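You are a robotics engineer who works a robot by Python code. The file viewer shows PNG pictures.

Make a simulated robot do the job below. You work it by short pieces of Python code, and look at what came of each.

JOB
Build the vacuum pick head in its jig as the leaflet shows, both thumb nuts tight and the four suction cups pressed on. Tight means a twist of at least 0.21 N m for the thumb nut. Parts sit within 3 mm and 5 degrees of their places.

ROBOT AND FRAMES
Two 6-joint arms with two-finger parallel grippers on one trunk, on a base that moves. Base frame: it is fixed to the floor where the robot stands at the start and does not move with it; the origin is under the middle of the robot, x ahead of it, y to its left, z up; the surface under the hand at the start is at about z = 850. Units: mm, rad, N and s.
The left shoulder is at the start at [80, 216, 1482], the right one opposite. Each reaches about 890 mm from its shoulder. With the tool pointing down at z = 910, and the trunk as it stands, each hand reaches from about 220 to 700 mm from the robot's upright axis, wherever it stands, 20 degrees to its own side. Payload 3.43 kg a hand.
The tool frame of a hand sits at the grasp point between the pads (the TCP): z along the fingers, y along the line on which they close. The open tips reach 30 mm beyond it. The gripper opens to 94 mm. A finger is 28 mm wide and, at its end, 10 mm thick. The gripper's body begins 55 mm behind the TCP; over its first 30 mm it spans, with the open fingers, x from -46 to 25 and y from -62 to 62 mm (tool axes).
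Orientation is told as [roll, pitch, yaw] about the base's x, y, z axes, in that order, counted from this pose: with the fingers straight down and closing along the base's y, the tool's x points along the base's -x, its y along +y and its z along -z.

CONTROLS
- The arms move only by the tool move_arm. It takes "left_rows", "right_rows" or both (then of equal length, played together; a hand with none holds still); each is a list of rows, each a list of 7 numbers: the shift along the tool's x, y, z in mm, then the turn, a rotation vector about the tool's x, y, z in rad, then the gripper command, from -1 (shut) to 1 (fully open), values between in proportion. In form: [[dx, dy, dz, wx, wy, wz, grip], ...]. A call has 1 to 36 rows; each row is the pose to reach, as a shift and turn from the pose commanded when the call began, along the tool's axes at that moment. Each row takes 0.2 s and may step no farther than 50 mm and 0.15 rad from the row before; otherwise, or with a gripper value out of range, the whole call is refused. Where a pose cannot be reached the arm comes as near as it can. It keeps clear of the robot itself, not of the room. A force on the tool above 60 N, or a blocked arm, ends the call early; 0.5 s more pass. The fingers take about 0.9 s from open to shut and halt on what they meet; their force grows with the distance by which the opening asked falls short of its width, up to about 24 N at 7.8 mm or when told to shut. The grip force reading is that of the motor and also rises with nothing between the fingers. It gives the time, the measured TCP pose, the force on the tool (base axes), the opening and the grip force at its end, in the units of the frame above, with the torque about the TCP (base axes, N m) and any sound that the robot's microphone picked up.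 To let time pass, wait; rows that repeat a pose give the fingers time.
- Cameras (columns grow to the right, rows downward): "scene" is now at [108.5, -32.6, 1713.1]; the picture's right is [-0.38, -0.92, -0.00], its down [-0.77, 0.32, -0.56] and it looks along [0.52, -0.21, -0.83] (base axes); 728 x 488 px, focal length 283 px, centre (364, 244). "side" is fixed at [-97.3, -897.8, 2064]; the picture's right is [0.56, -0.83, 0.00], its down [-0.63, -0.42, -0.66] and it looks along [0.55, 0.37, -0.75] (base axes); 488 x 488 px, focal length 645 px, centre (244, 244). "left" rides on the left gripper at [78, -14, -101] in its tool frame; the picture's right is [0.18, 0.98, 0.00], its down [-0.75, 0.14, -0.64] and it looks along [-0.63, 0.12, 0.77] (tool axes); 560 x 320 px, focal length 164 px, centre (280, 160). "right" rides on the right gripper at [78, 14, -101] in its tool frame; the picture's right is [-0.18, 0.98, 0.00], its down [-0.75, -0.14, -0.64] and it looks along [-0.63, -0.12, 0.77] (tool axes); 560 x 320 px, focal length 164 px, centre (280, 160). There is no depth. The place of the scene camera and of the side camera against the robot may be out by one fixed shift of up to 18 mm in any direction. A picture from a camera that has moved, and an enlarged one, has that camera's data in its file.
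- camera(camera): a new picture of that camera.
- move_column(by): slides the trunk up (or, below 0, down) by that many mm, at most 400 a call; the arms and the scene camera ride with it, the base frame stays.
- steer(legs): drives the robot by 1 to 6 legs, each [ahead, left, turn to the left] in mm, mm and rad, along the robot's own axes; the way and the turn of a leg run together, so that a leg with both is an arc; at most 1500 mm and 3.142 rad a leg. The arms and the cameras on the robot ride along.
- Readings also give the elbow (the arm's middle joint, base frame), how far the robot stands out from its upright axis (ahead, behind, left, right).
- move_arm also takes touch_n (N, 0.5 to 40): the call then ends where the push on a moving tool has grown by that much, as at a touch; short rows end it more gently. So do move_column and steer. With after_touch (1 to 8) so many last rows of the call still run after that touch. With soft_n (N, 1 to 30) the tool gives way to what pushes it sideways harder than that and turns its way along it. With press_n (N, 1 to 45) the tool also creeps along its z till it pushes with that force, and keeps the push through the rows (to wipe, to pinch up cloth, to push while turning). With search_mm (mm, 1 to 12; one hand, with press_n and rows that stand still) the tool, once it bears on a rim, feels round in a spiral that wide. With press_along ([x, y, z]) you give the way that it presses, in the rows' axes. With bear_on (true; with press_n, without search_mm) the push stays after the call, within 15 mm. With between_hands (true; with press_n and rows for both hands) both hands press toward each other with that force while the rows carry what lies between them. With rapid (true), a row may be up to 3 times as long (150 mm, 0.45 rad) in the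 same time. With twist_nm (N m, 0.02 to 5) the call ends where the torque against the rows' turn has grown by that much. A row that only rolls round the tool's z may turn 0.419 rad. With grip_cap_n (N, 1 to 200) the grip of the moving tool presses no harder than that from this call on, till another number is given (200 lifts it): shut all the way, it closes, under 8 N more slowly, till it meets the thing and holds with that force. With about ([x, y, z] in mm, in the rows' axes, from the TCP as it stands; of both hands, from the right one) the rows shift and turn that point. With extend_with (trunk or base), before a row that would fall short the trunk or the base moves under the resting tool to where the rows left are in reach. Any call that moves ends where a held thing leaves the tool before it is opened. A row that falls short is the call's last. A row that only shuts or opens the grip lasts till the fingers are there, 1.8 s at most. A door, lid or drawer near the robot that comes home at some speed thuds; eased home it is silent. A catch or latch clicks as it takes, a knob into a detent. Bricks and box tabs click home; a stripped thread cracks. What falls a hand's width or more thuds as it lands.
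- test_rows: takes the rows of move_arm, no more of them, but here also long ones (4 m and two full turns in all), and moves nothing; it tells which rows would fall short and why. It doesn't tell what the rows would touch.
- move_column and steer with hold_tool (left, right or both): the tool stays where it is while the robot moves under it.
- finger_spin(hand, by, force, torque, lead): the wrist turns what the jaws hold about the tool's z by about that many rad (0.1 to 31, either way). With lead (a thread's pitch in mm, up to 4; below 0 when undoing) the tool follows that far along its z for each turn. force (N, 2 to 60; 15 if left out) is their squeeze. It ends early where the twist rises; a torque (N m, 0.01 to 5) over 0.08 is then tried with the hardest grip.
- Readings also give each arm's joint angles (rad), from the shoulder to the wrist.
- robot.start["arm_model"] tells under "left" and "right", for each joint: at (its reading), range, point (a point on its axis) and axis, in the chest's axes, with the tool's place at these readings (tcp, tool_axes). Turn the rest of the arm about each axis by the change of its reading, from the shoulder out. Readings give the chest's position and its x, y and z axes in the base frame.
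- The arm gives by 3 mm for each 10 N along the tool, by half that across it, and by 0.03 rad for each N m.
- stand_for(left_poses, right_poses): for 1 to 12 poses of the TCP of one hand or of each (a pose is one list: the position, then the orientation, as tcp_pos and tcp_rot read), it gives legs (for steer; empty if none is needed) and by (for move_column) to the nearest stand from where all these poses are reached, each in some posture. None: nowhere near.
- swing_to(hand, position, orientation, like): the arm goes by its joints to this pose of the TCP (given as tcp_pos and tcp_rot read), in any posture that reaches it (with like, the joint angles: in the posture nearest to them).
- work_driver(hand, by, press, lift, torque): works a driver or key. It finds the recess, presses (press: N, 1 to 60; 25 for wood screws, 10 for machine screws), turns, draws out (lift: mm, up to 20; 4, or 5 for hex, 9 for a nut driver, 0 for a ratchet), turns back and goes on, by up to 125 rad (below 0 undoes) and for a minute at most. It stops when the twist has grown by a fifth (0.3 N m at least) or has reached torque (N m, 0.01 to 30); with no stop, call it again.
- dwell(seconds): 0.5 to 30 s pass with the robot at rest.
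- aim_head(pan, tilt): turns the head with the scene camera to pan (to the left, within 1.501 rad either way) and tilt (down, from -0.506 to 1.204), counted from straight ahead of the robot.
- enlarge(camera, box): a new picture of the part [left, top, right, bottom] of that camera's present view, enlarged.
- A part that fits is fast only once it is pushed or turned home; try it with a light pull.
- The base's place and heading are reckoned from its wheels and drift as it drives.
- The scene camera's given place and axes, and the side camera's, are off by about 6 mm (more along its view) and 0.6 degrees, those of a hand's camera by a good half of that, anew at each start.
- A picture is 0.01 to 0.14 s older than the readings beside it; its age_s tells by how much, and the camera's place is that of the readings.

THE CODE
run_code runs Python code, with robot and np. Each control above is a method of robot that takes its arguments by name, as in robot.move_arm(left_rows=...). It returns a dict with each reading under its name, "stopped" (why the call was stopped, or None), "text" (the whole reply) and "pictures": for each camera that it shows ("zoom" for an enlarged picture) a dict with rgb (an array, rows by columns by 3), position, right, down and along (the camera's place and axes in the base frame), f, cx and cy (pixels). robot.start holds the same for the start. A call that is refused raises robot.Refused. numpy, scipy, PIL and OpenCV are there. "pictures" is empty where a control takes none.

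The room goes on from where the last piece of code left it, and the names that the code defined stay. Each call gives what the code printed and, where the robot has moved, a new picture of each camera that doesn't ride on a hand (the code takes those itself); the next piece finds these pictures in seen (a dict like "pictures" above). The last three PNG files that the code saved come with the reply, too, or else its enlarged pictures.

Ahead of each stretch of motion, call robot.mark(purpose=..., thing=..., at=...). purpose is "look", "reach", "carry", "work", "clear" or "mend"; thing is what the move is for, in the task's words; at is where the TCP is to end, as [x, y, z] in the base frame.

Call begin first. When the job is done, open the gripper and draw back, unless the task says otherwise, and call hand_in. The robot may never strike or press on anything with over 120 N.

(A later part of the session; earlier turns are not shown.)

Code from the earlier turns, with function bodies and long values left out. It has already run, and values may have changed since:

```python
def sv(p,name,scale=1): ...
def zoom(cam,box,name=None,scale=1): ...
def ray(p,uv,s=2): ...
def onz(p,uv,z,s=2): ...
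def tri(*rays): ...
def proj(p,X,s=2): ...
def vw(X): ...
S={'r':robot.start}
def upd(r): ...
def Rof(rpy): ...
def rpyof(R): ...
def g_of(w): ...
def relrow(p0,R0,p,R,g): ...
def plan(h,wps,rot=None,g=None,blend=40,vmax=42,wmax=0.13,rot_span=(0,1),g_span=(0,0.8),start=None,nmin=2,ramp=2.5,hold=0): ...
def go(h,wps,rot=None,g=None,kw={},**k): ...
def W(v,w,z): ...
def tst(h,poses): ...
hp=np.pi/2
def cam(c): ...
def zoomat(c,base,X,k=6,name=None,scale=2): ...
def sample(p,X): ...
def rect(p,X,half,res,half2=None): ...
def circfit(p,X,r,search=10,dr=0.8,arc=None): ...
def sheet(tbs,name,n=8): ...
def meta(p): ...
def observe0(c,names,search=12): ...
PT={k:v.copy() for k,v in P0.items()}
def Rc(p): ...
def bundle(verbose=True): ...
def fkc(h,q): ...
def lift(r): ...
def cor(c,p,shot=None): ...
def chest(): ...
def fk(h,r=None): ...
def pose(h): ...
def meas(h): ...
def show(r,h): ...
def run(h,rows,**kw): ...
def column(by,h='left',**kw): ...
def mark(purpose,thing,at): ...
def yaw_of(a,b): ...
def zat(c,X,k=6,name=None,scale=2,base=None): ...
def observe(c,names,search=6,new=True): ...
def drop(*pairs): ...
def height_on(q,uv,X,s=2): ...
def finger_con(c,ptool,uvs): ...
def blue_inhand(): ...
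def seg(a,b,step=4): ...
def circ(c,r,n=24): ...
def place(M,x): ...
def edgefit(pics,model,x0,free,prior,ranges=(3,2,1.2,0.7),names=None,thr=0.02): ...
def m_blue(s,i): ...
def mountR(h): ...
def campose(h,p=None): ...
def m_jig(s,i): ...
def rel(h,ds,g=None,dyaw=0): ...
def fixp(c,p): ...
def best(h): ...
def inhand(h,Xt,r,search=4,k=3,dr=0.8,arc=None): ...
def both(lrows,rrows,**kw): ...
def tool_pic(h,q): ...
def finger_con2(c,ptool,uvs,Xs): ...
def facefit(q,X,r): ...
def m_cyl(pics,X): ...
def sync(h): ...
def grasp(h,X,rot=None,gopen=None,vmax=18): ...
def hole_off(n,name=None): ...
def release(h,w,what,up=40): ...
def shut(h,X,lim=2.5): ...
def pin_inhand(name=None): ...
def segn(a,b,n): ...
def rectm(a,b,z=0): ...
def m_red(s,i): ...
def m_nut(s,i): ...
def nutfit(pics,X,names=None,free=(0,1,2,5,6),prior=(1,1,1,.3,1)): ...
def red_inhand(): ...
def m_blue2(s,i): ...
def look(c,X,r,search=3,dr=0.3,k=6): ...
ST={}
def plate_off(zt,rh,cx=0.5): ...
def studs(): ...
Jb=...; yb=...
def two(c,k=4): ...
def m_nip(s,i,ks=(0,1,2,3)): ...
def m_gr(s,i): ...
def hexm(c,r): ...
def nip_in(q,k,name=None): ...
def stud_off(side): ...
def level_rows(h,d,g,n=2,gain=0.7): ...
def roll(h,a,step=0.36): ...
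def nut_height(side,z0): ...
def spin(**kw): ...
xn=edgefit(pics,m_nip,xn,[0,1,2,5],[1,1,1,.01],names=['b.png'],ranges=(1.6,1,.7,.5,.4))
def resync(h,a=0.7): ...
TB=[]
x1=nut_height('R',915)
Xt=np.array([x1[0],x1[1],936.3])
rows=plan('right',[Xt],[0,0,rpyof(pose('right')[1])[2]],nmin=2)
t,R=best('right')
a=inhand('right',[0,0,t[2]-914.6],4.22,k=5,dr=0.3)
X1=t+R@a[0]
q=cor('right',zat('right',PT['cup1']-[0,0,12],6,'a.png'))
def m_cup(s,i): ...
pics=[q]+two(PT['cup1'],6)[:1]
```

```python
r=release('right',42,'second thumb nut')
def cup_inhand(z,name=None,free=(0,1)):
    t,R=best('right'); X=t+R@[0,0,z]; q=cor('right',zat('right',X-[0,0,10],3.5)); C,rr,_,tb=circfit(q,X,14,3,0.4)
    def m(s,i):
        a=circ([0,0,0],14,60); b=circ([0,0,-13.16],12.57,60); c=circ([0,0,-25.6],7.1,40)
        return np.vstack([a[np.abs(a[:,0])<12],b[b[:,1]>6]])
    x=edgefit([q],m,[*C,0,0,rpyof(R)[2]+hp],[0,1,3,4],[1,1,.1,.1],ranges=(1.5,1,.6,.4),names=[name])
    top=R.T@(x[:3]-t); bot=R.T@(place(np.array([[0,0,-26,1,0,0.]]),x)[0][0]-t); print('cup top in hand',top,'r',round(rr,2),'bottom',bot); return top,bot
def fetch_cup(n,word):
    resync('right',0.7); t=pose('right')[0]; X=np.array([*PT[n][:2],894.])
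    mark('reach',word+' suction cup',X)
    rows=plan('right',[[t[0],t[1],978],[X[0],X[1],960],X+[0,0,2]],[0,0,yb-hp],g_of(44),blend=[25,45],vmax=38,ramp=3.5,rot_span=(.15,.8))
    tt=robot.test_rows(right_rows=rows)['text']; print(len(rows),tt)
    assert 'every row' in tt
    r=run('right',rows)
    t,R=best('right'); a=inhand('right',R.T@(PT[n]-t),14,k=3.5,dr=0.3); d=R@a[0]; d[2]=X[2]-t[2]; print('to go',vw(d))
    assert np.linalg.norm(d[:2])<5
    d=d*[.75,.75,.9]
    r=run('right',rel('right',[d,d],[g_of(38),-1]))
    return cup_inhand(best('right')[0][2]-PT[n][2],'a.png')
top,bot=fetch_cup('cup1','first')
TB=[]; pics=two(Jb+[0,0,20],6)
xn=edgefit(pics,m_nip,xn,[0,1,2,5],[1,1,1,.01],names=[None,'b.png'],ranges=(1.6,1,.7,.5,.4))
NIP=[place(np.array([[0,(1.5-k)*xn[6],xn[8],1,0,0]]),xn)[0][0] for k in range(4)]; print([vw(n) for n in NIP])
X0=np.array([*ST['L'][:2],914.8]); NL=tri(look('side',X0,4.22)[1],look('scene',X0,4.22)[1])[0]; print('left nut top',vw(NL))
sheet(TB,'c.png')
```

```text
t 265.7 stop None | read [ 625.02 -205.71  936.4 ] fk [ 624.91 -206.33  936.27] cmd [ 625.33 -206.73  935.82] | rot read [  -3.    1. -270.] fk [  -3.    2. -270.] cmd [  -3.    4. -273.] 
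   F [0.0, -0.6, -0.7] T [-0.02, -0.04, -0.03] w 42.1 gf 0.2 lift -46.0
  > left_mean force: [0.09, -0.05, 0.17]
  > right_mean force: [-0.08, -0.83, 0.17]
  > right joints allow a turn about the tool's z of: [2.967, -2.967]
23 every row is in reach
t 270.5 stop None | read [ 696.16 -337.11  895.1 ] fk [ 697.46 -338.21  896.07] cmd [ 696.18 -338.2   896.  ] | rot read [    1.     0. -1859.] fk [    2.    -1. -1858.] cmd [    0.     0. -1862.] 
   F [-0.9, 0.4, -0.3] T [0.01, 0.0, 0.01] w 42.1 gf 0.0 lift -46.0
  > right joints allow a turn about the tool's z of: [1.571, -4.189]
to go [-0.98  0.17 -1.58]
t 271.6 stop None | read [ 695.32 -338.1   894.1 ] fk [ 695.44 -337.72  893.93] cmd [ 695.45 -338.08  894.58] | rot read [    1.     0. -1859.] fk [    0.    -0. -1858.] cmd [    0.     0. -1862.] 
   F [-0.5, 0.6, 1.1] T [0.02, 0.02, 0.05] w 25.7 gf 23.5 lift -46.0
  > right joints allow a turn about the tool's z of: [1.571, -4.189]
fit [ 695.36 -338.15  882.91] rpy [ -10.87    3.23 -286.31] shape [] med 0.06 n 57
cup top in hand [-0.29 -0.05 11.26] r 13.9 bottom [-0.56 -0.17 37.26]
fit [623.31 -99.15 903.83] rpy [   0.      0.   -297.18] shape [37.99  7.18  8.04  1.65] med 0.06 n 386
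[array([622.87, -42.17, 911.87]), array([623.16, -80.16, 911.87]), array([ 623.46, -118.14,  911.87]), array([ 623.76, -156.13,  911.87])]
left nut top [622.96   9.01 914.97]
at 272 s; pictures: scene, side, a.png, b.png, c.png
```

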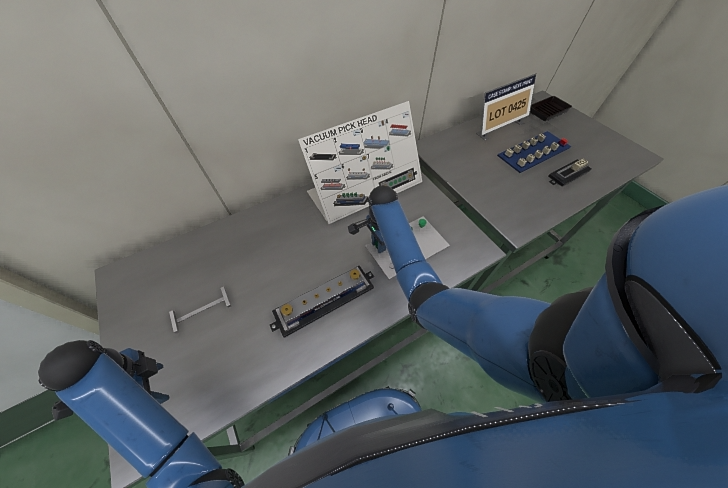

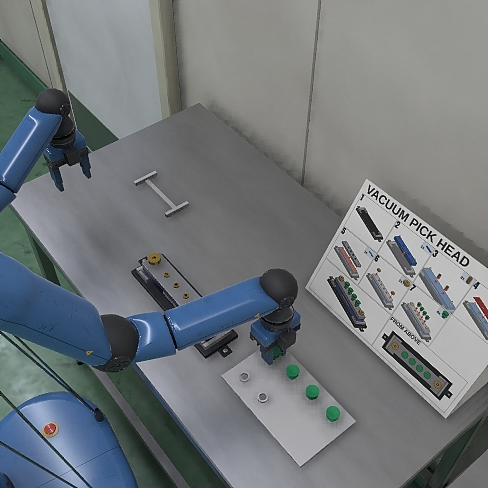

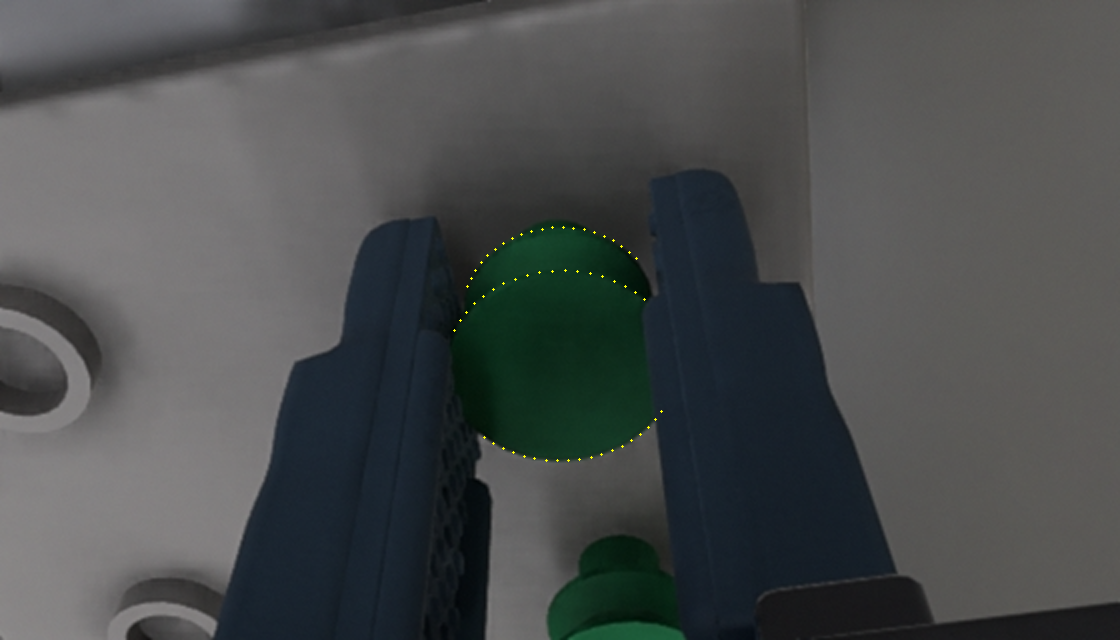

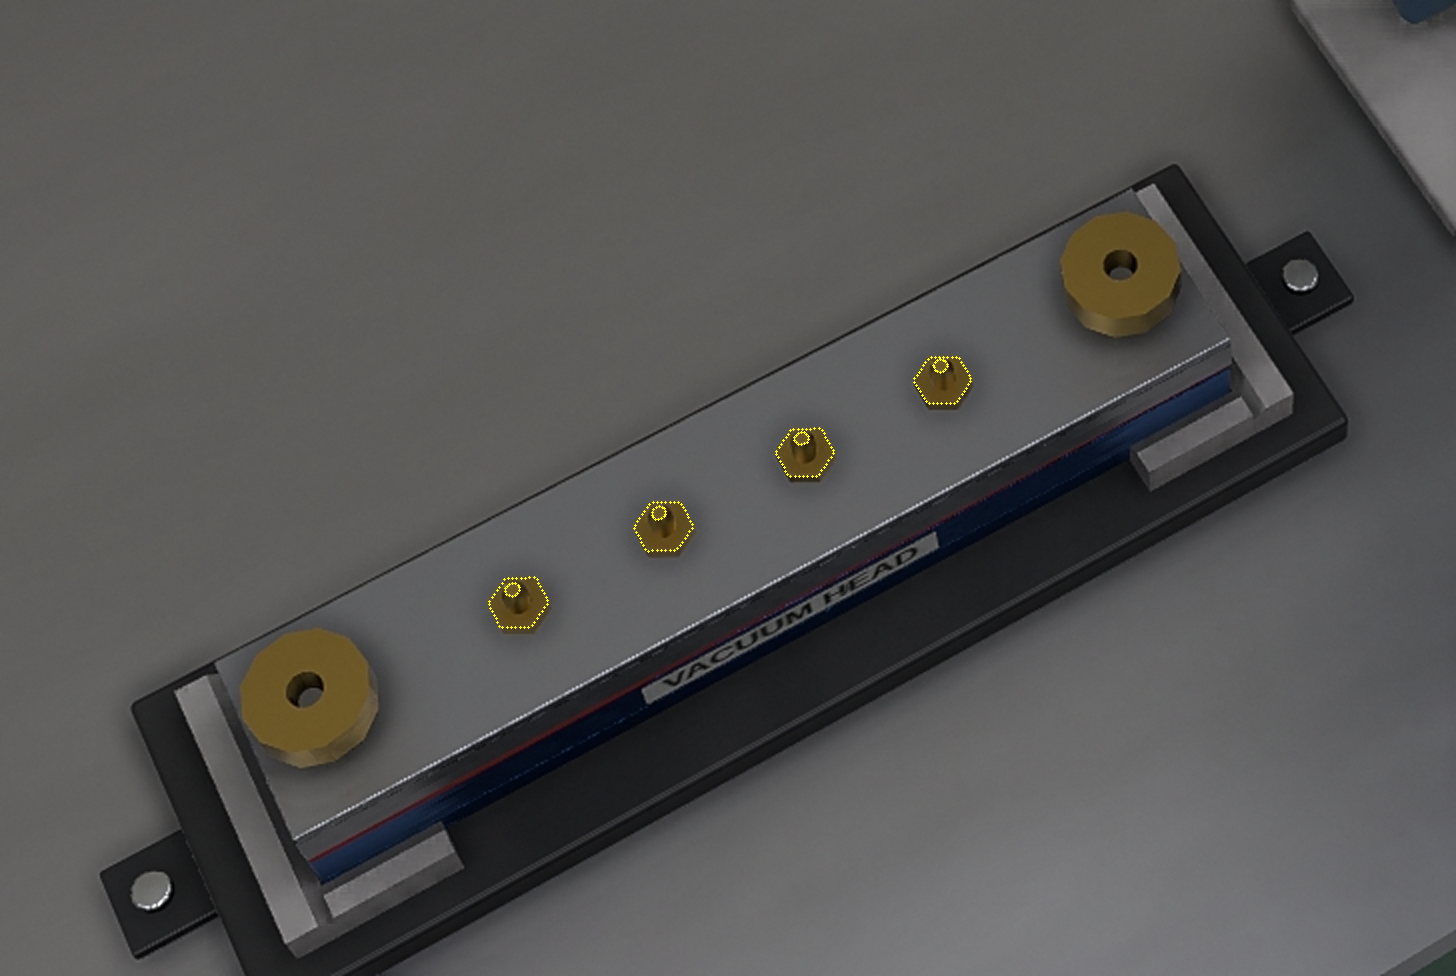

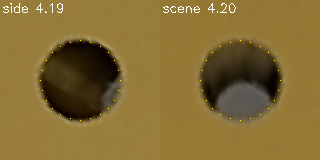

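```python
def carry_cup(k,word):
    resync('right',0.5); t=pose('right')[0]; X=NIP[k]-Rof([0,0,yb-hp])@[bot[0],bot[1],0]
    mark('carry',word+' suction cup onto its nipple',[X[0],X[1],903.8+bot[2]])
    return go('right',[[t[0],t[1],972],[X[0],X[1],972],[X[0],X[1],916+bot[2]]],[0,0,yb-hp],blend=[45,25],vmax=32,ramp=3.5)
def cup_off(k,ref,rr):
    q=cor('right',zat('right',ref,4)); C,r_,_,tb=circfit(q,ref,rr,3,0.4); TB.append(('ref',tb))
    t,R=best('right'); N=C+NIP[k]-ref; d=N-(t+R@bot); print('ref shift',vw(C-ref),'r',round(r_,2),'nipple - cup bottom',vw(d)); return d
r=carry_cup(0,'first')
top,bot=cup_inhand(top[2],'a.png'); TB=[]; d=cup_off(0,NL,4.22)
sheet(TB,'c.png'); zat('side',NIP[0],6,'b.png')
```

```text
t 275.1 stop None | read [622.86 -41.68 953.  ] fk [622.33 -41.67 952.44] cmd [623.03 -41.61 953.26] | rot read [    1.     0. -1859.] fk [    2.    -2. -1858.] cmd [    0.     0. -1862.] 
   F [-0.1, -0.4, -0.4] T [0.01, 0.01, 0.02] w 25.7 gf 23.9 lift -46.0
  > right joints allow a turn about the tool's z of: [1.047, -4.887]
fit [622.59 -41.67 941.43] rpy [ -14.6   -10.77 -287.87] shape [] med 0.09 n 57
cup top in hand [-0.23 -0.07 11.26] r 13.95 bottom [-0.61  0.18 37.26]
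ref shift [-0.25  0.05  0.  ] r 4.23 nipple - cup bottom [-0.26 -0.08 -3.56]
at 275 s; pictures: scene, side, a.png, c.png, b.png
```

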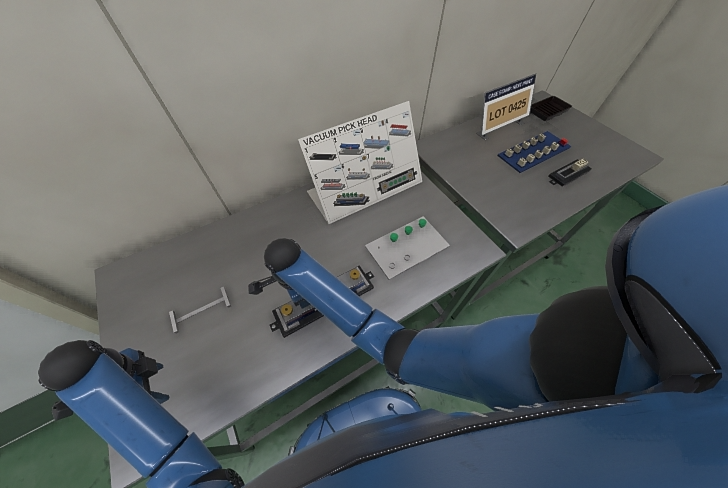

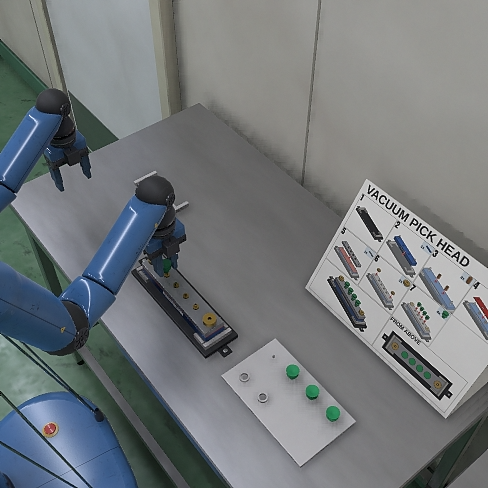

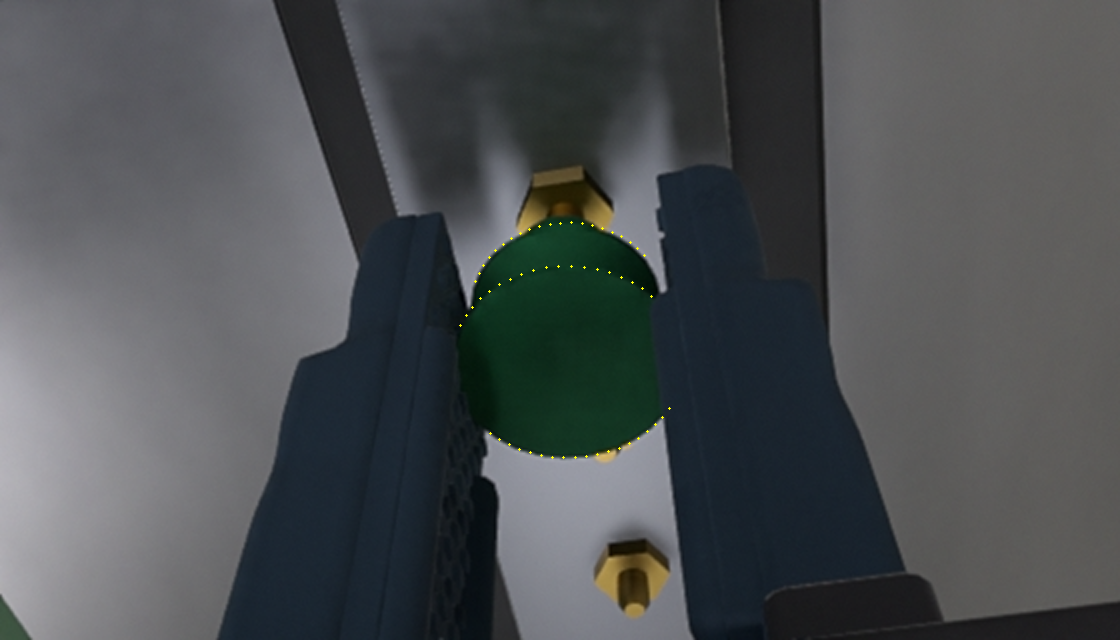

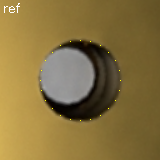

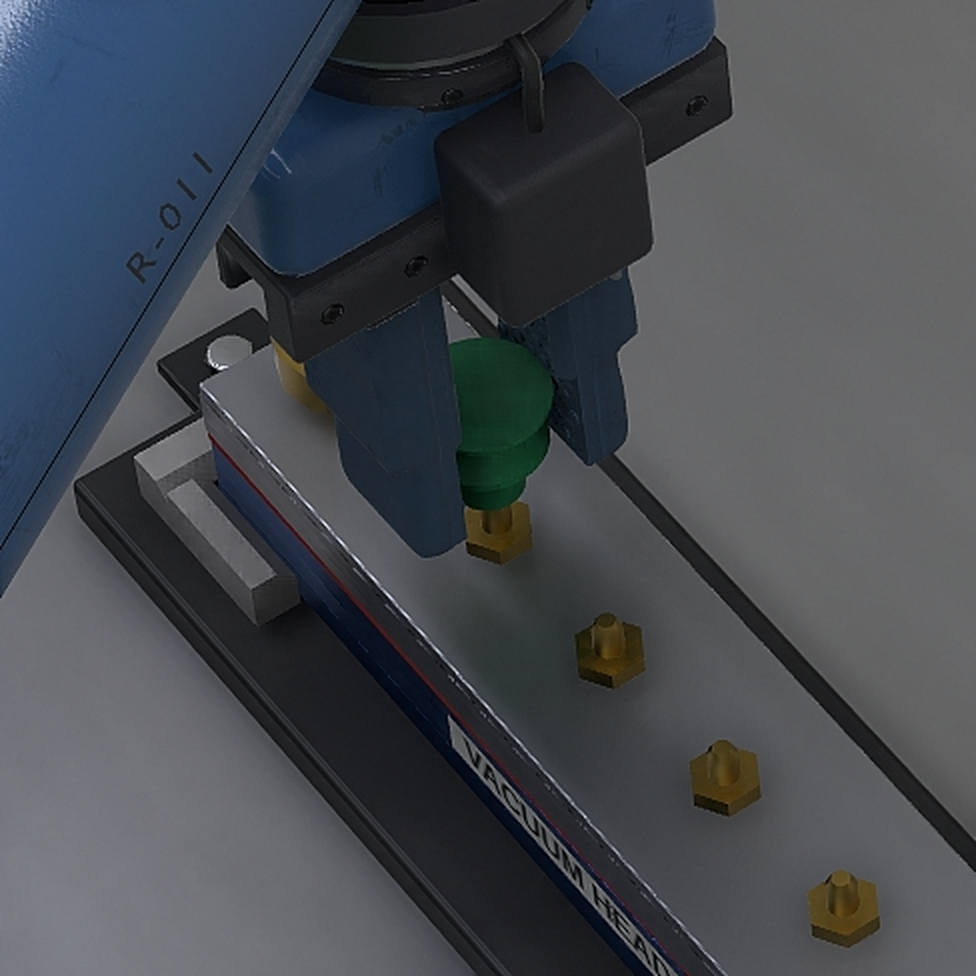

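```python
def cup_state(k):
    t,R=best('right'); X=t+R@top; q=cor('side',zat('side',X,6),1)
    def m(s,i):
        a=np.vstack([circ([0,0,0],14,60),circ([0,0,-13.16],12.57,60),circ([0,0,-25.6],7.1,40)]); return a[(a[:,1]<0)|(a[:,2]==0)]
    x=edgefit([q],m,[NIP[k][0],NIP[k][1],X[2],0,0,yb-0.5],[0,1,2],[.05,.05,5],ranges=(2,1.2,.7,.4),names=['b.png'])
    print('cup top by hand',round(X[2],2),'by side camera',round(x[2],2),'seated would be 929.8'); return x
dd=d*0.6; dd[2]=0
r=run('right',rel('right',[dd+[0,0,-z] for z in np.arange(1.5,-d[2]+10,1.1)]),touch_n=4)
x=cup_state(0)
if x[2]<936:
    mark('work','first suction cup: press it home',[*NIP[0][:2],903.8+bot[2]])
    r=run('right',rel('right',[[0,0,0]]*6),press_n=16)
    x=cup_state(0)
cup_inhand(top[2],'a.png')
```

```text
t 277.6 stop None | read [622.77 -41.71 940.8 ] fk [624.49 -41.7  942.88] cmd [622.88 -41.66 940.76] | rot read [    1.     0. -1859.] fk [    4.    -0. -1860.] cmd [    0.     0. -1862.] 
   F [-1.0, -1.1, 2.7] T [-0.02, 0.0, -0.01] w 25.7 gf 24.4 lift -46.0
  > right joints allow a turn about the tool's z of: [1.047, -4.887]
fit [623.02 -42.64 931.83] rpy [   0.      0.   -791.45] shape [] med 0.1 n 81
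cup top by hand 931.32 by side camera 931.83 seated would be 929.8
t 279.0 stop None | read [620.84 -41.58 941.4 ] fk [623.49 -41.36 939.85] cmd [623.49 -41.36 939.85] | rot read [    8.     1. -1858.] fk [    6.    -1. -1858.] cmd [    6.    -1. -1858.] 
   F [-3.2, -1.0, 16.1] T [-0.06, -0.04, -0.02] w 25.7 gf 24.1 lift -46.0
  > left_mean force: [-0.11, 0.21, -0.12]
  > right_mean force: [-3.17, -0.97, 13.38]
  > right joints allow a turn about the tool's z of: [1.047, -4.887]
  > heard: snap
fit [622.88 -42.18 929.96] rpy [   0.      0.   -791.45] shape [] med 0.06 n 75
cup top by hand 929.14 by side camera 929.96 seated would be 929.8
fit [622.83 -42.19 929.15] rpy [   8.93   -0.8  -288.72] shape [] med 0.06 n 58
cup top in hand [-0.51  0.02 11.26] r 13.74 bottom [-0.25 -0.2  37.26]
at 279 s; pictures: scene, side, b.png, a.png
```

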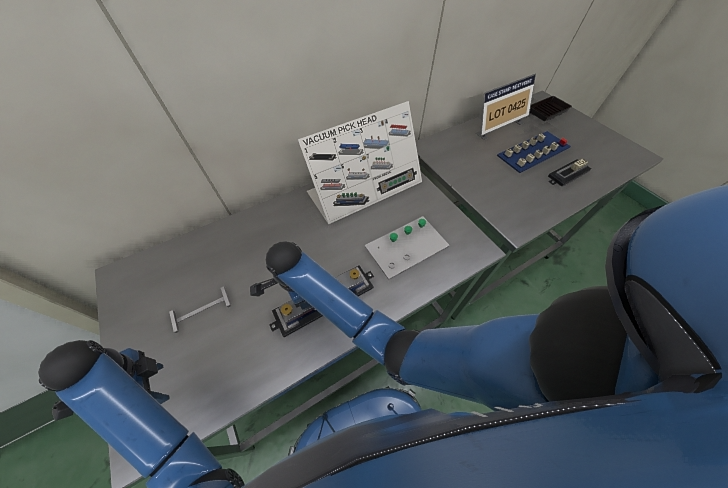

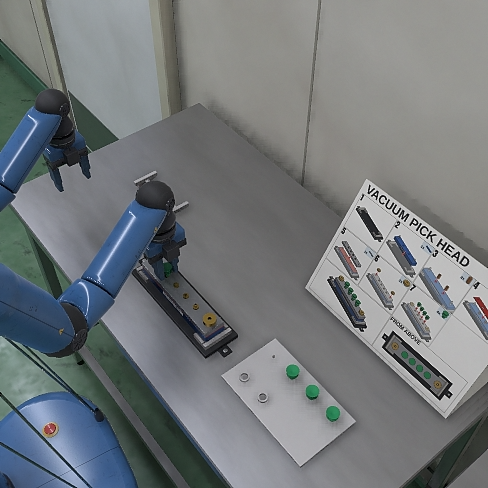

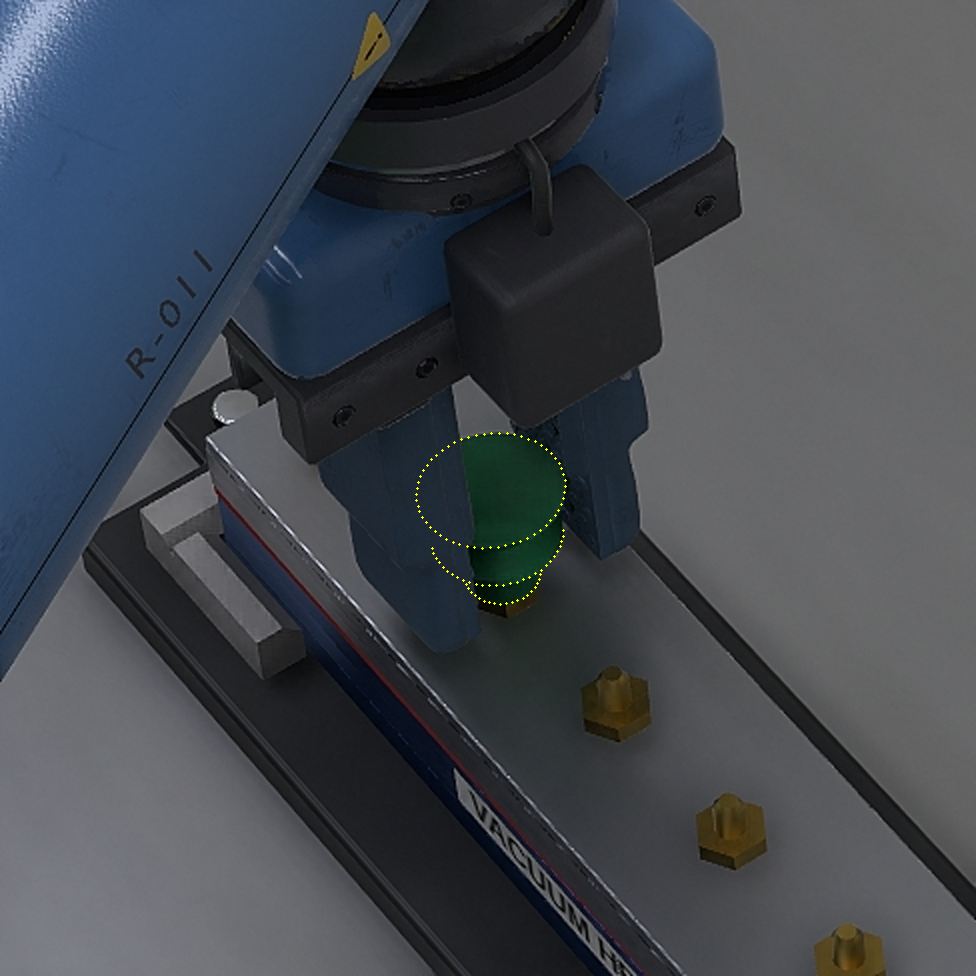

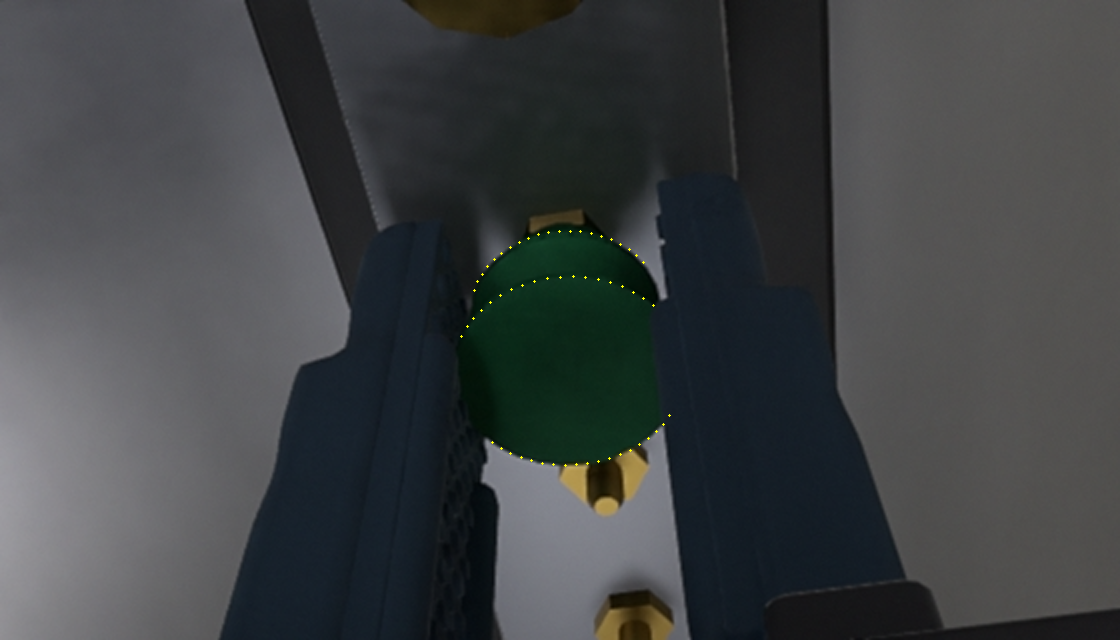

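```python
r=run('right',rel('right',[[0,0,z] for z in (0.8,1.6,1.6,1.6)]))
x=cup_state(0)
```

```text
t 280.1 stop None | read [620.84 -41.58 941.4 ] fk [623.69 -41.25 941.13] cmd [623.49 -41.36 941.45] | rot read [    8.     1. -1858.] fk [    8.    -0. -1858.] cmd [    6.    -1. -1858.] 
   F [-2.8, -0.5, 11.5] T [-0.07, -0.15, -0.06] w 25.7 gf 23.9 lift -46.0
  > left_mean force: [-0.27, -0.18, -0.11]
  > right_mean force: [-1.55, -2.66, 11.81]
  > right joints allow a turn about the tool's z of: [1.047, -4.887]
fit [622.89 -42.19 929.91] rpy [   0.      0.   -791.45] shape [] med 0.08 n 81
cup top by hand 929.78 by side camera 929.91 seated would be 929.8
at 280 s; pictures: scene, side, b.png
```

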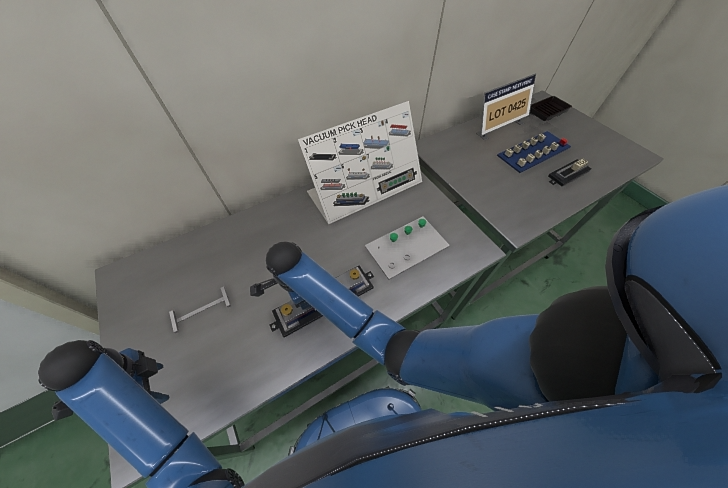

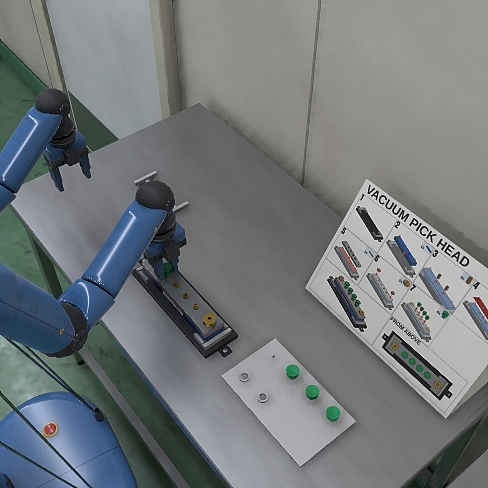

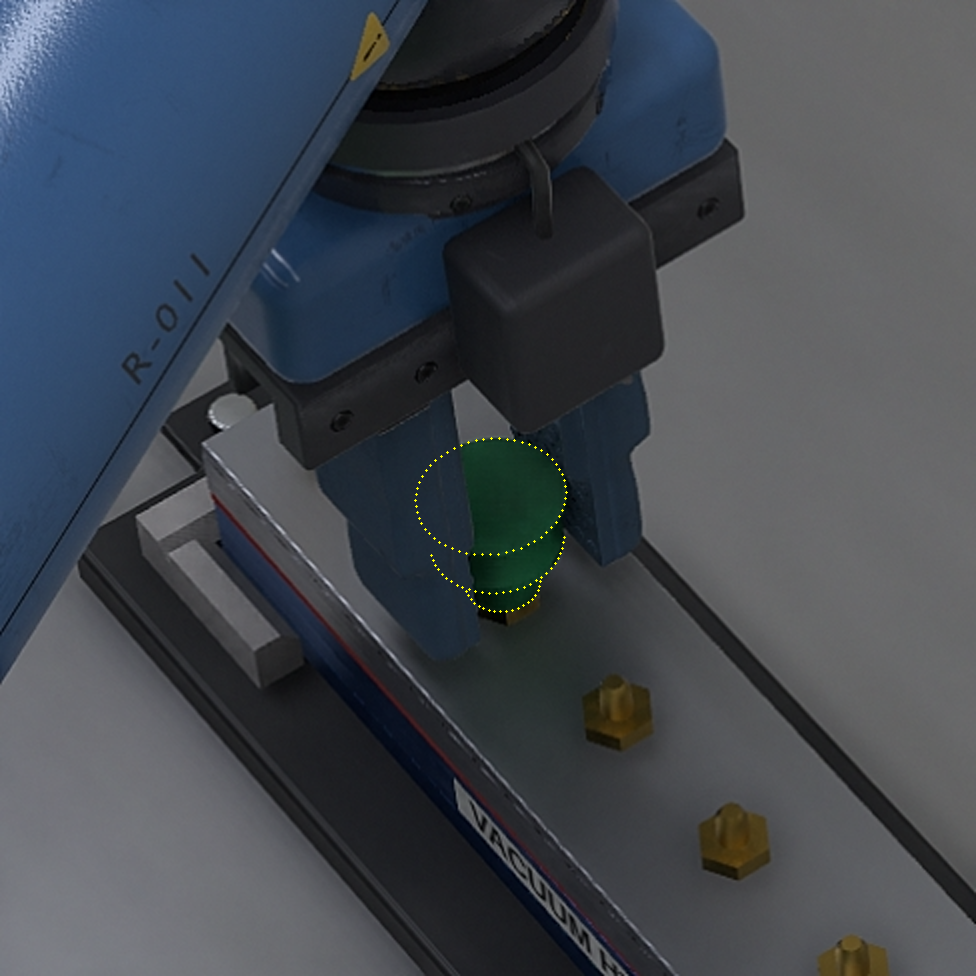

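```python
r=run('right',rel('right',[[0,0,z] for z in (2,3.8,5,5,5,5)]))
x=cup_state(0)
```

```text
t 281.6 stop None | read [620.84 -41.58 941.4 ] fk [622.65 -41.7  941.38] cmd [623.49 -41.36 946.45] | rot read [    8.     1. -1858.] fk [    8.    -0. -1860.] cmd [    6.    -1. -1858.] 
   F [-2.2, 0.4, -0.1] T [-0.02, -0.21, -0.03] w 25.7 gf 23.9 lift -46.0
  > left_mean force: [0.09, -0.27, 0.21]
  > right_mean force: [-1.21, 0.24, -0.02]
  > right joints allow a turn about the tool's z of: [1.047, -4.887]
fit [622.92 -42.21 929.95] rpy [   0.      0.   -791.45] shape [] med 0.06 n 74
cup top by hand 929.91 by side camera 929.95 seated would be 929.8
at 282 s; pictures: scene, side, b.png
```

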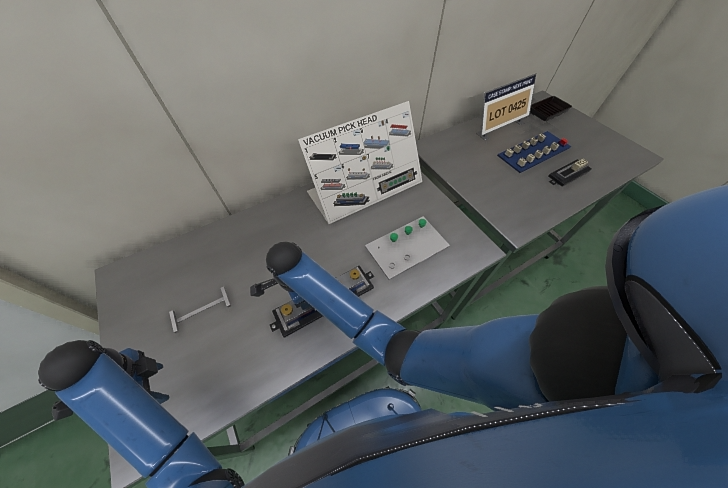

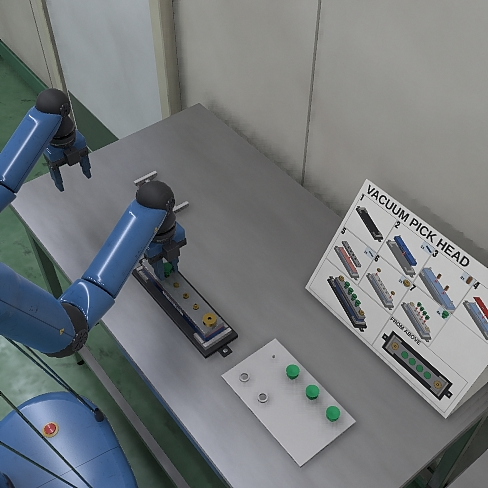

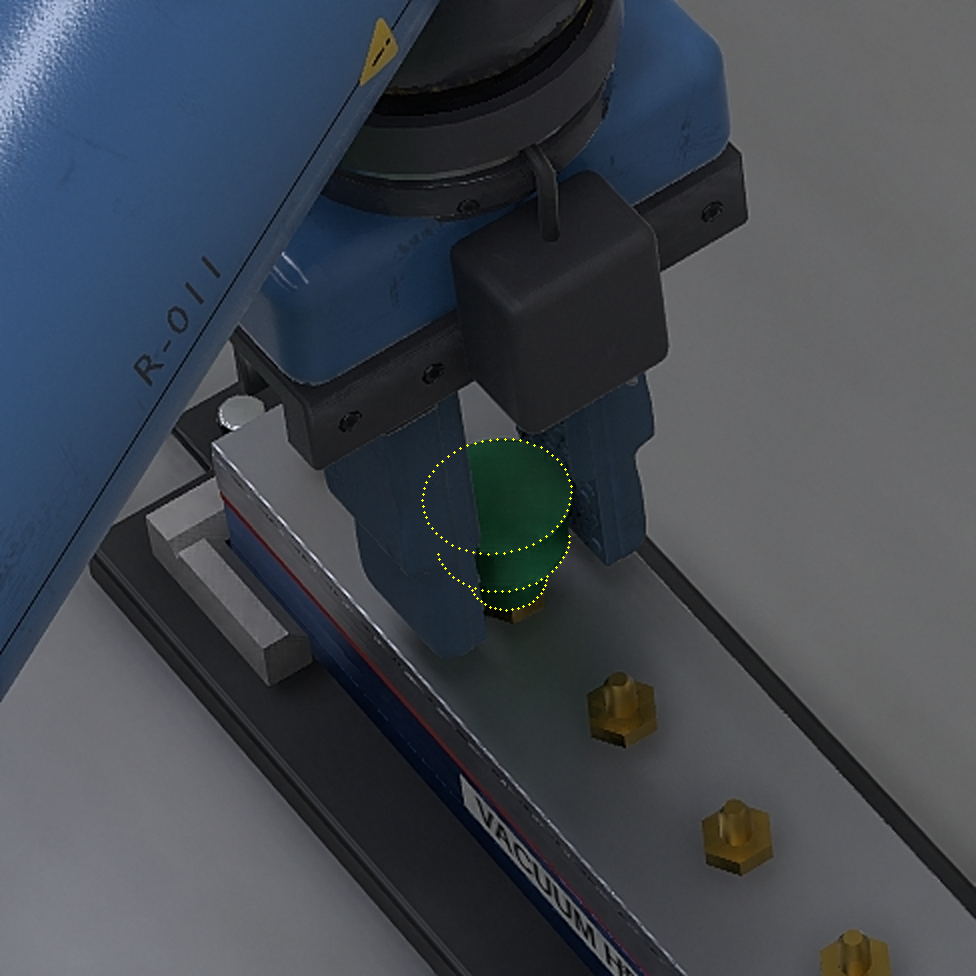

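```python
r=run('right',rel('right',[[0,0,z] for z in (1,1.7,1.7,1.7)]))
x=cup_state(0)
```

```text
t 282.4 stop None | read [620.84 -41.58 941.4 ] fk [621.98 -41.46 941.44] cmd [623.49 -41.36 948.15] | rot read [    8.     1. -1858.] fk [    9.    -1. -1859.] cmd [    6.    -1. -1858.] 
   F [0.1, -1.4, -6.0] T [-0.06, -0.24, 0.02] w 25.7 gf 24.0 lift -46.0
  > left_mean force: [0.13, 0.08, -0.05]
  > right_mean force: [0.57, -1.09, -4.41]
  > right joints allow a turn about the tool's z of: [1.047, -4.887]
fit [622.89 -42.19 929.97] rpy [   0.      0.   -791.45] shape [] med 0.07 n 78
cup top by hand 929.95 by side camera 929.97 seated would be 929.8
at 282 s; pictures: scene, side, b.png
```

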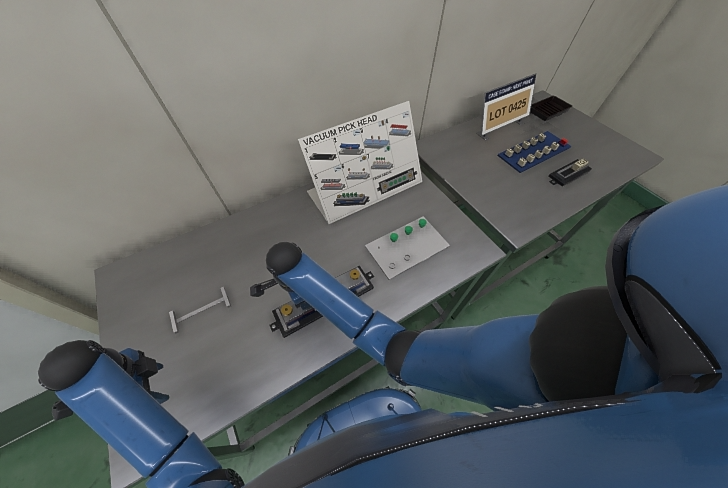

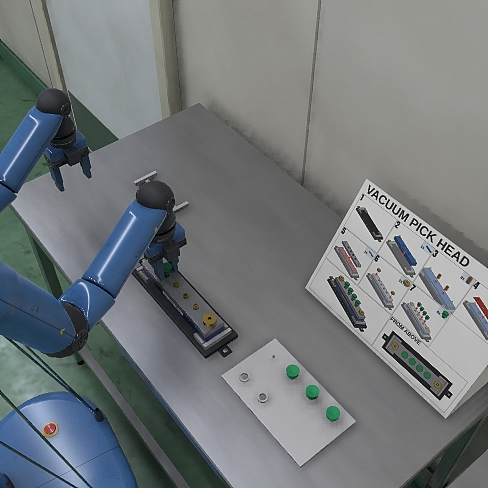

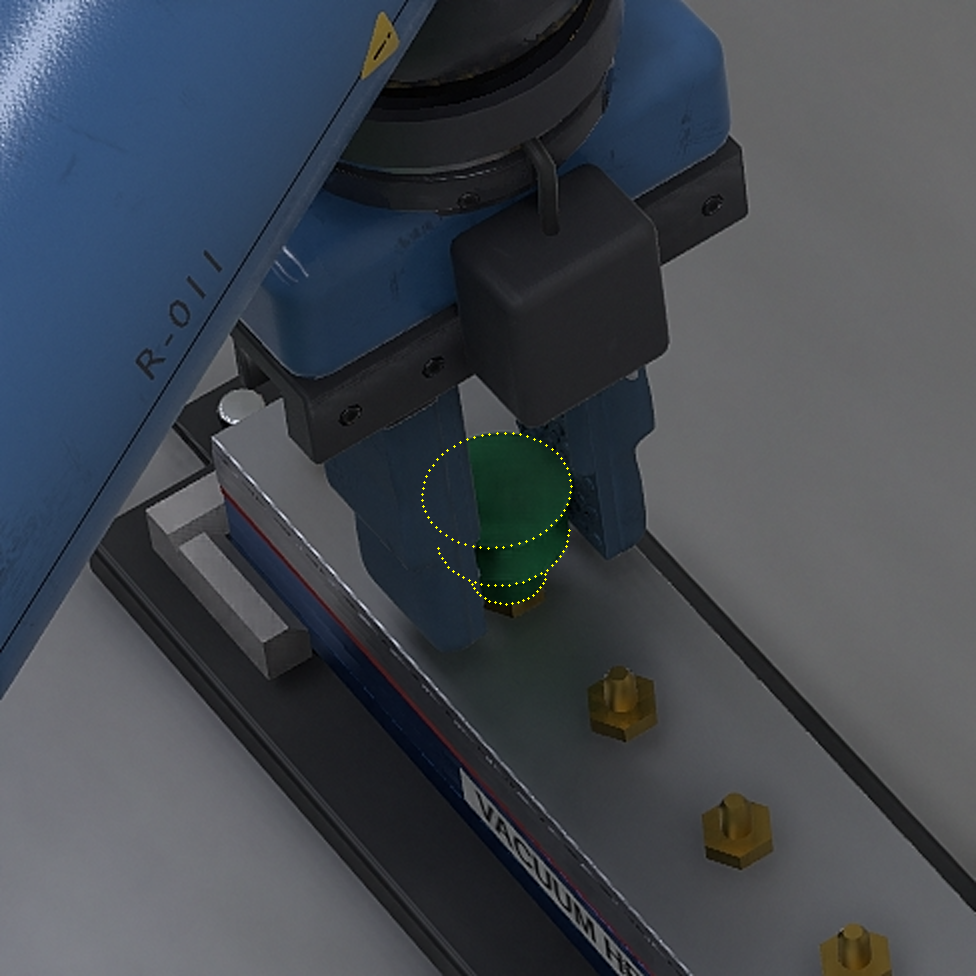

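```python
CUPTOP={}
def survey(k):
    """nipples k.. and the cup seated on k-1, from the fixed cameras"""
    global xn,NIP
    pics=two(Jb+[0,0,20],6); ks=tuple(range(k,4))
    X0=np.array([*NIP[k-1][:2],929.9]); c,e=tri(look('side',X0,14,2)[1],look('scene',X0,14,2)[1]); CUPTOP[k-1]=c; print('seated cup top',vw(c),e,'its nipple',vw(NIP[k-1]))
    x=edgefit(pics,lambda s,i:m_nip(s,i,ks),xn,[0,1],[1,1],ranges=(1.2,.8,.5,.4))
    print('nipples moved by',vw(x[:3]-xn[:3])); xn=x
    NIP=[place(np.array([[0,(1.5-j)*xn[6],xn[8],1,0,0]]),xn)[0][0] for j in range(4)]
r=release('right',43,'first suction cup'); resync('right',1.0)
top,bot=fetch_cup('cup2','second'); TB=[]; survey(1)
assert 24<S['r']['right_grip_width']<29
r=carry_cup(1,'second')
top,bot=cup_inhand(top[2],'a.png'); d=cup_off(1,CUPTOP[0],14)
sheet(TB,'c.png'); zat('side',NIP[1],6,'b.png')
```

```text
t 284.2 stop None | read [622.31 -40.91 940.8 ] fk [622.01 -40.48 941.44] cmd [623.49 -41.36 948.15] | rot read [   10.     1. -1858.] fk [   11.    -1. -1858.] cmd [    6.    -1. -1858.] 
   F [0.6, 0.3, 0.9] T [-0.02, 0.0, -0.05] w 42.9 gf 0.0 lift -46.0
  > left_mean force: [0.1, 0.0, -0.07]
  > right_mean force: [0.59, -1.14, -0.58]
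  > right joints allow a turn about the tool's z of: [1.047, -4.887]
16 every row is in reach
t 287.8 stop None | read [ 696.81 -398.13  896.7 ] fk [ 695.76 -398.85  897.95] cmd [ 696.81 -398.25  896.  ] | rot read [  -11.    -1. -1865.] fk [  -10.    -2. -1865.] cmd [    0.     0. -1862.] 
   F [0.6, -0.2, -0.3] T [0.0, -0.01, -0.03] w 42.9 gf 0.1 lift -46.0
  > right joints allow a turn about the tool's z of: [1.745, -4.189]
to go [ 0.86  0.84 -3.51]
t 289.0 stop None | read [ 696.42 -396.89  893.9 ] fk [ 696.58 -398.05  894.52] cmd [ 697.45 -397.62  892.84] | rot read [  -11.    -1. -1865.] fk [   -9.    -2. -1865.] cmd [    0.     0. -1862.] 
   F [-0.3, 0.1, -0.5] T [0.0, 0.04, 0.02] w 26.1 gf 23.5 lift -46.0
  > right joints allow a turn about the tool's z of: [1.745, -4.189]
fit [ 696.33 -397.8   882.91] rpy [ -23.33    4.54 -291.82] shape [] med 0.05 n 54
cup top in hand [ 0.   -0.06 11.36] r 13.91 bottom [-0.51  0.09 37.35]
seated cup top [623.   -42.17 930.11] [0.0, 0.0] its nipple [622.87 -42.17 911.87]
fit [623.39 -99.08 903.83] rpy [   0.      0.   -297.18] shape [37.99  7.18  8.04  1.65] med 0.06 n 334
nipples moved by [0.08 0.07 0.  ]
t 292.5 stop None | read [622.58 -81.4  954.7 ] fk [622.68 -80.39 954.61] cmd [623.14 -79.58 953.35] | rot read [   -5.     2. -1866.] fk [   -6.     1. -1864.] cmd [    0.     0. -1862.] 
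   F [0.3, 0.3, 0.3] T [0.05, 0.02, -0.02] w 26.1 gf 23.4 lift -46.0
  > right joints allow a turn about the tool's z of: [1.047, -4.887]
fit [622.63 -81.11 943.48] rpy [  -1.09   -8.04 -294.81] shape [] med 0.08 n 58
cup top in hand [-0.14 -0.03 11.36] r 13.84 bottom [-0.22  0.34 37.36]
ref shift [-0.34  0.16  0.  ] r 14.08 nipple - cup bottom [ 0.06  1.21 -5.61]
at 293 s; pictures: scene, side, a.png, c.png, b.png
```

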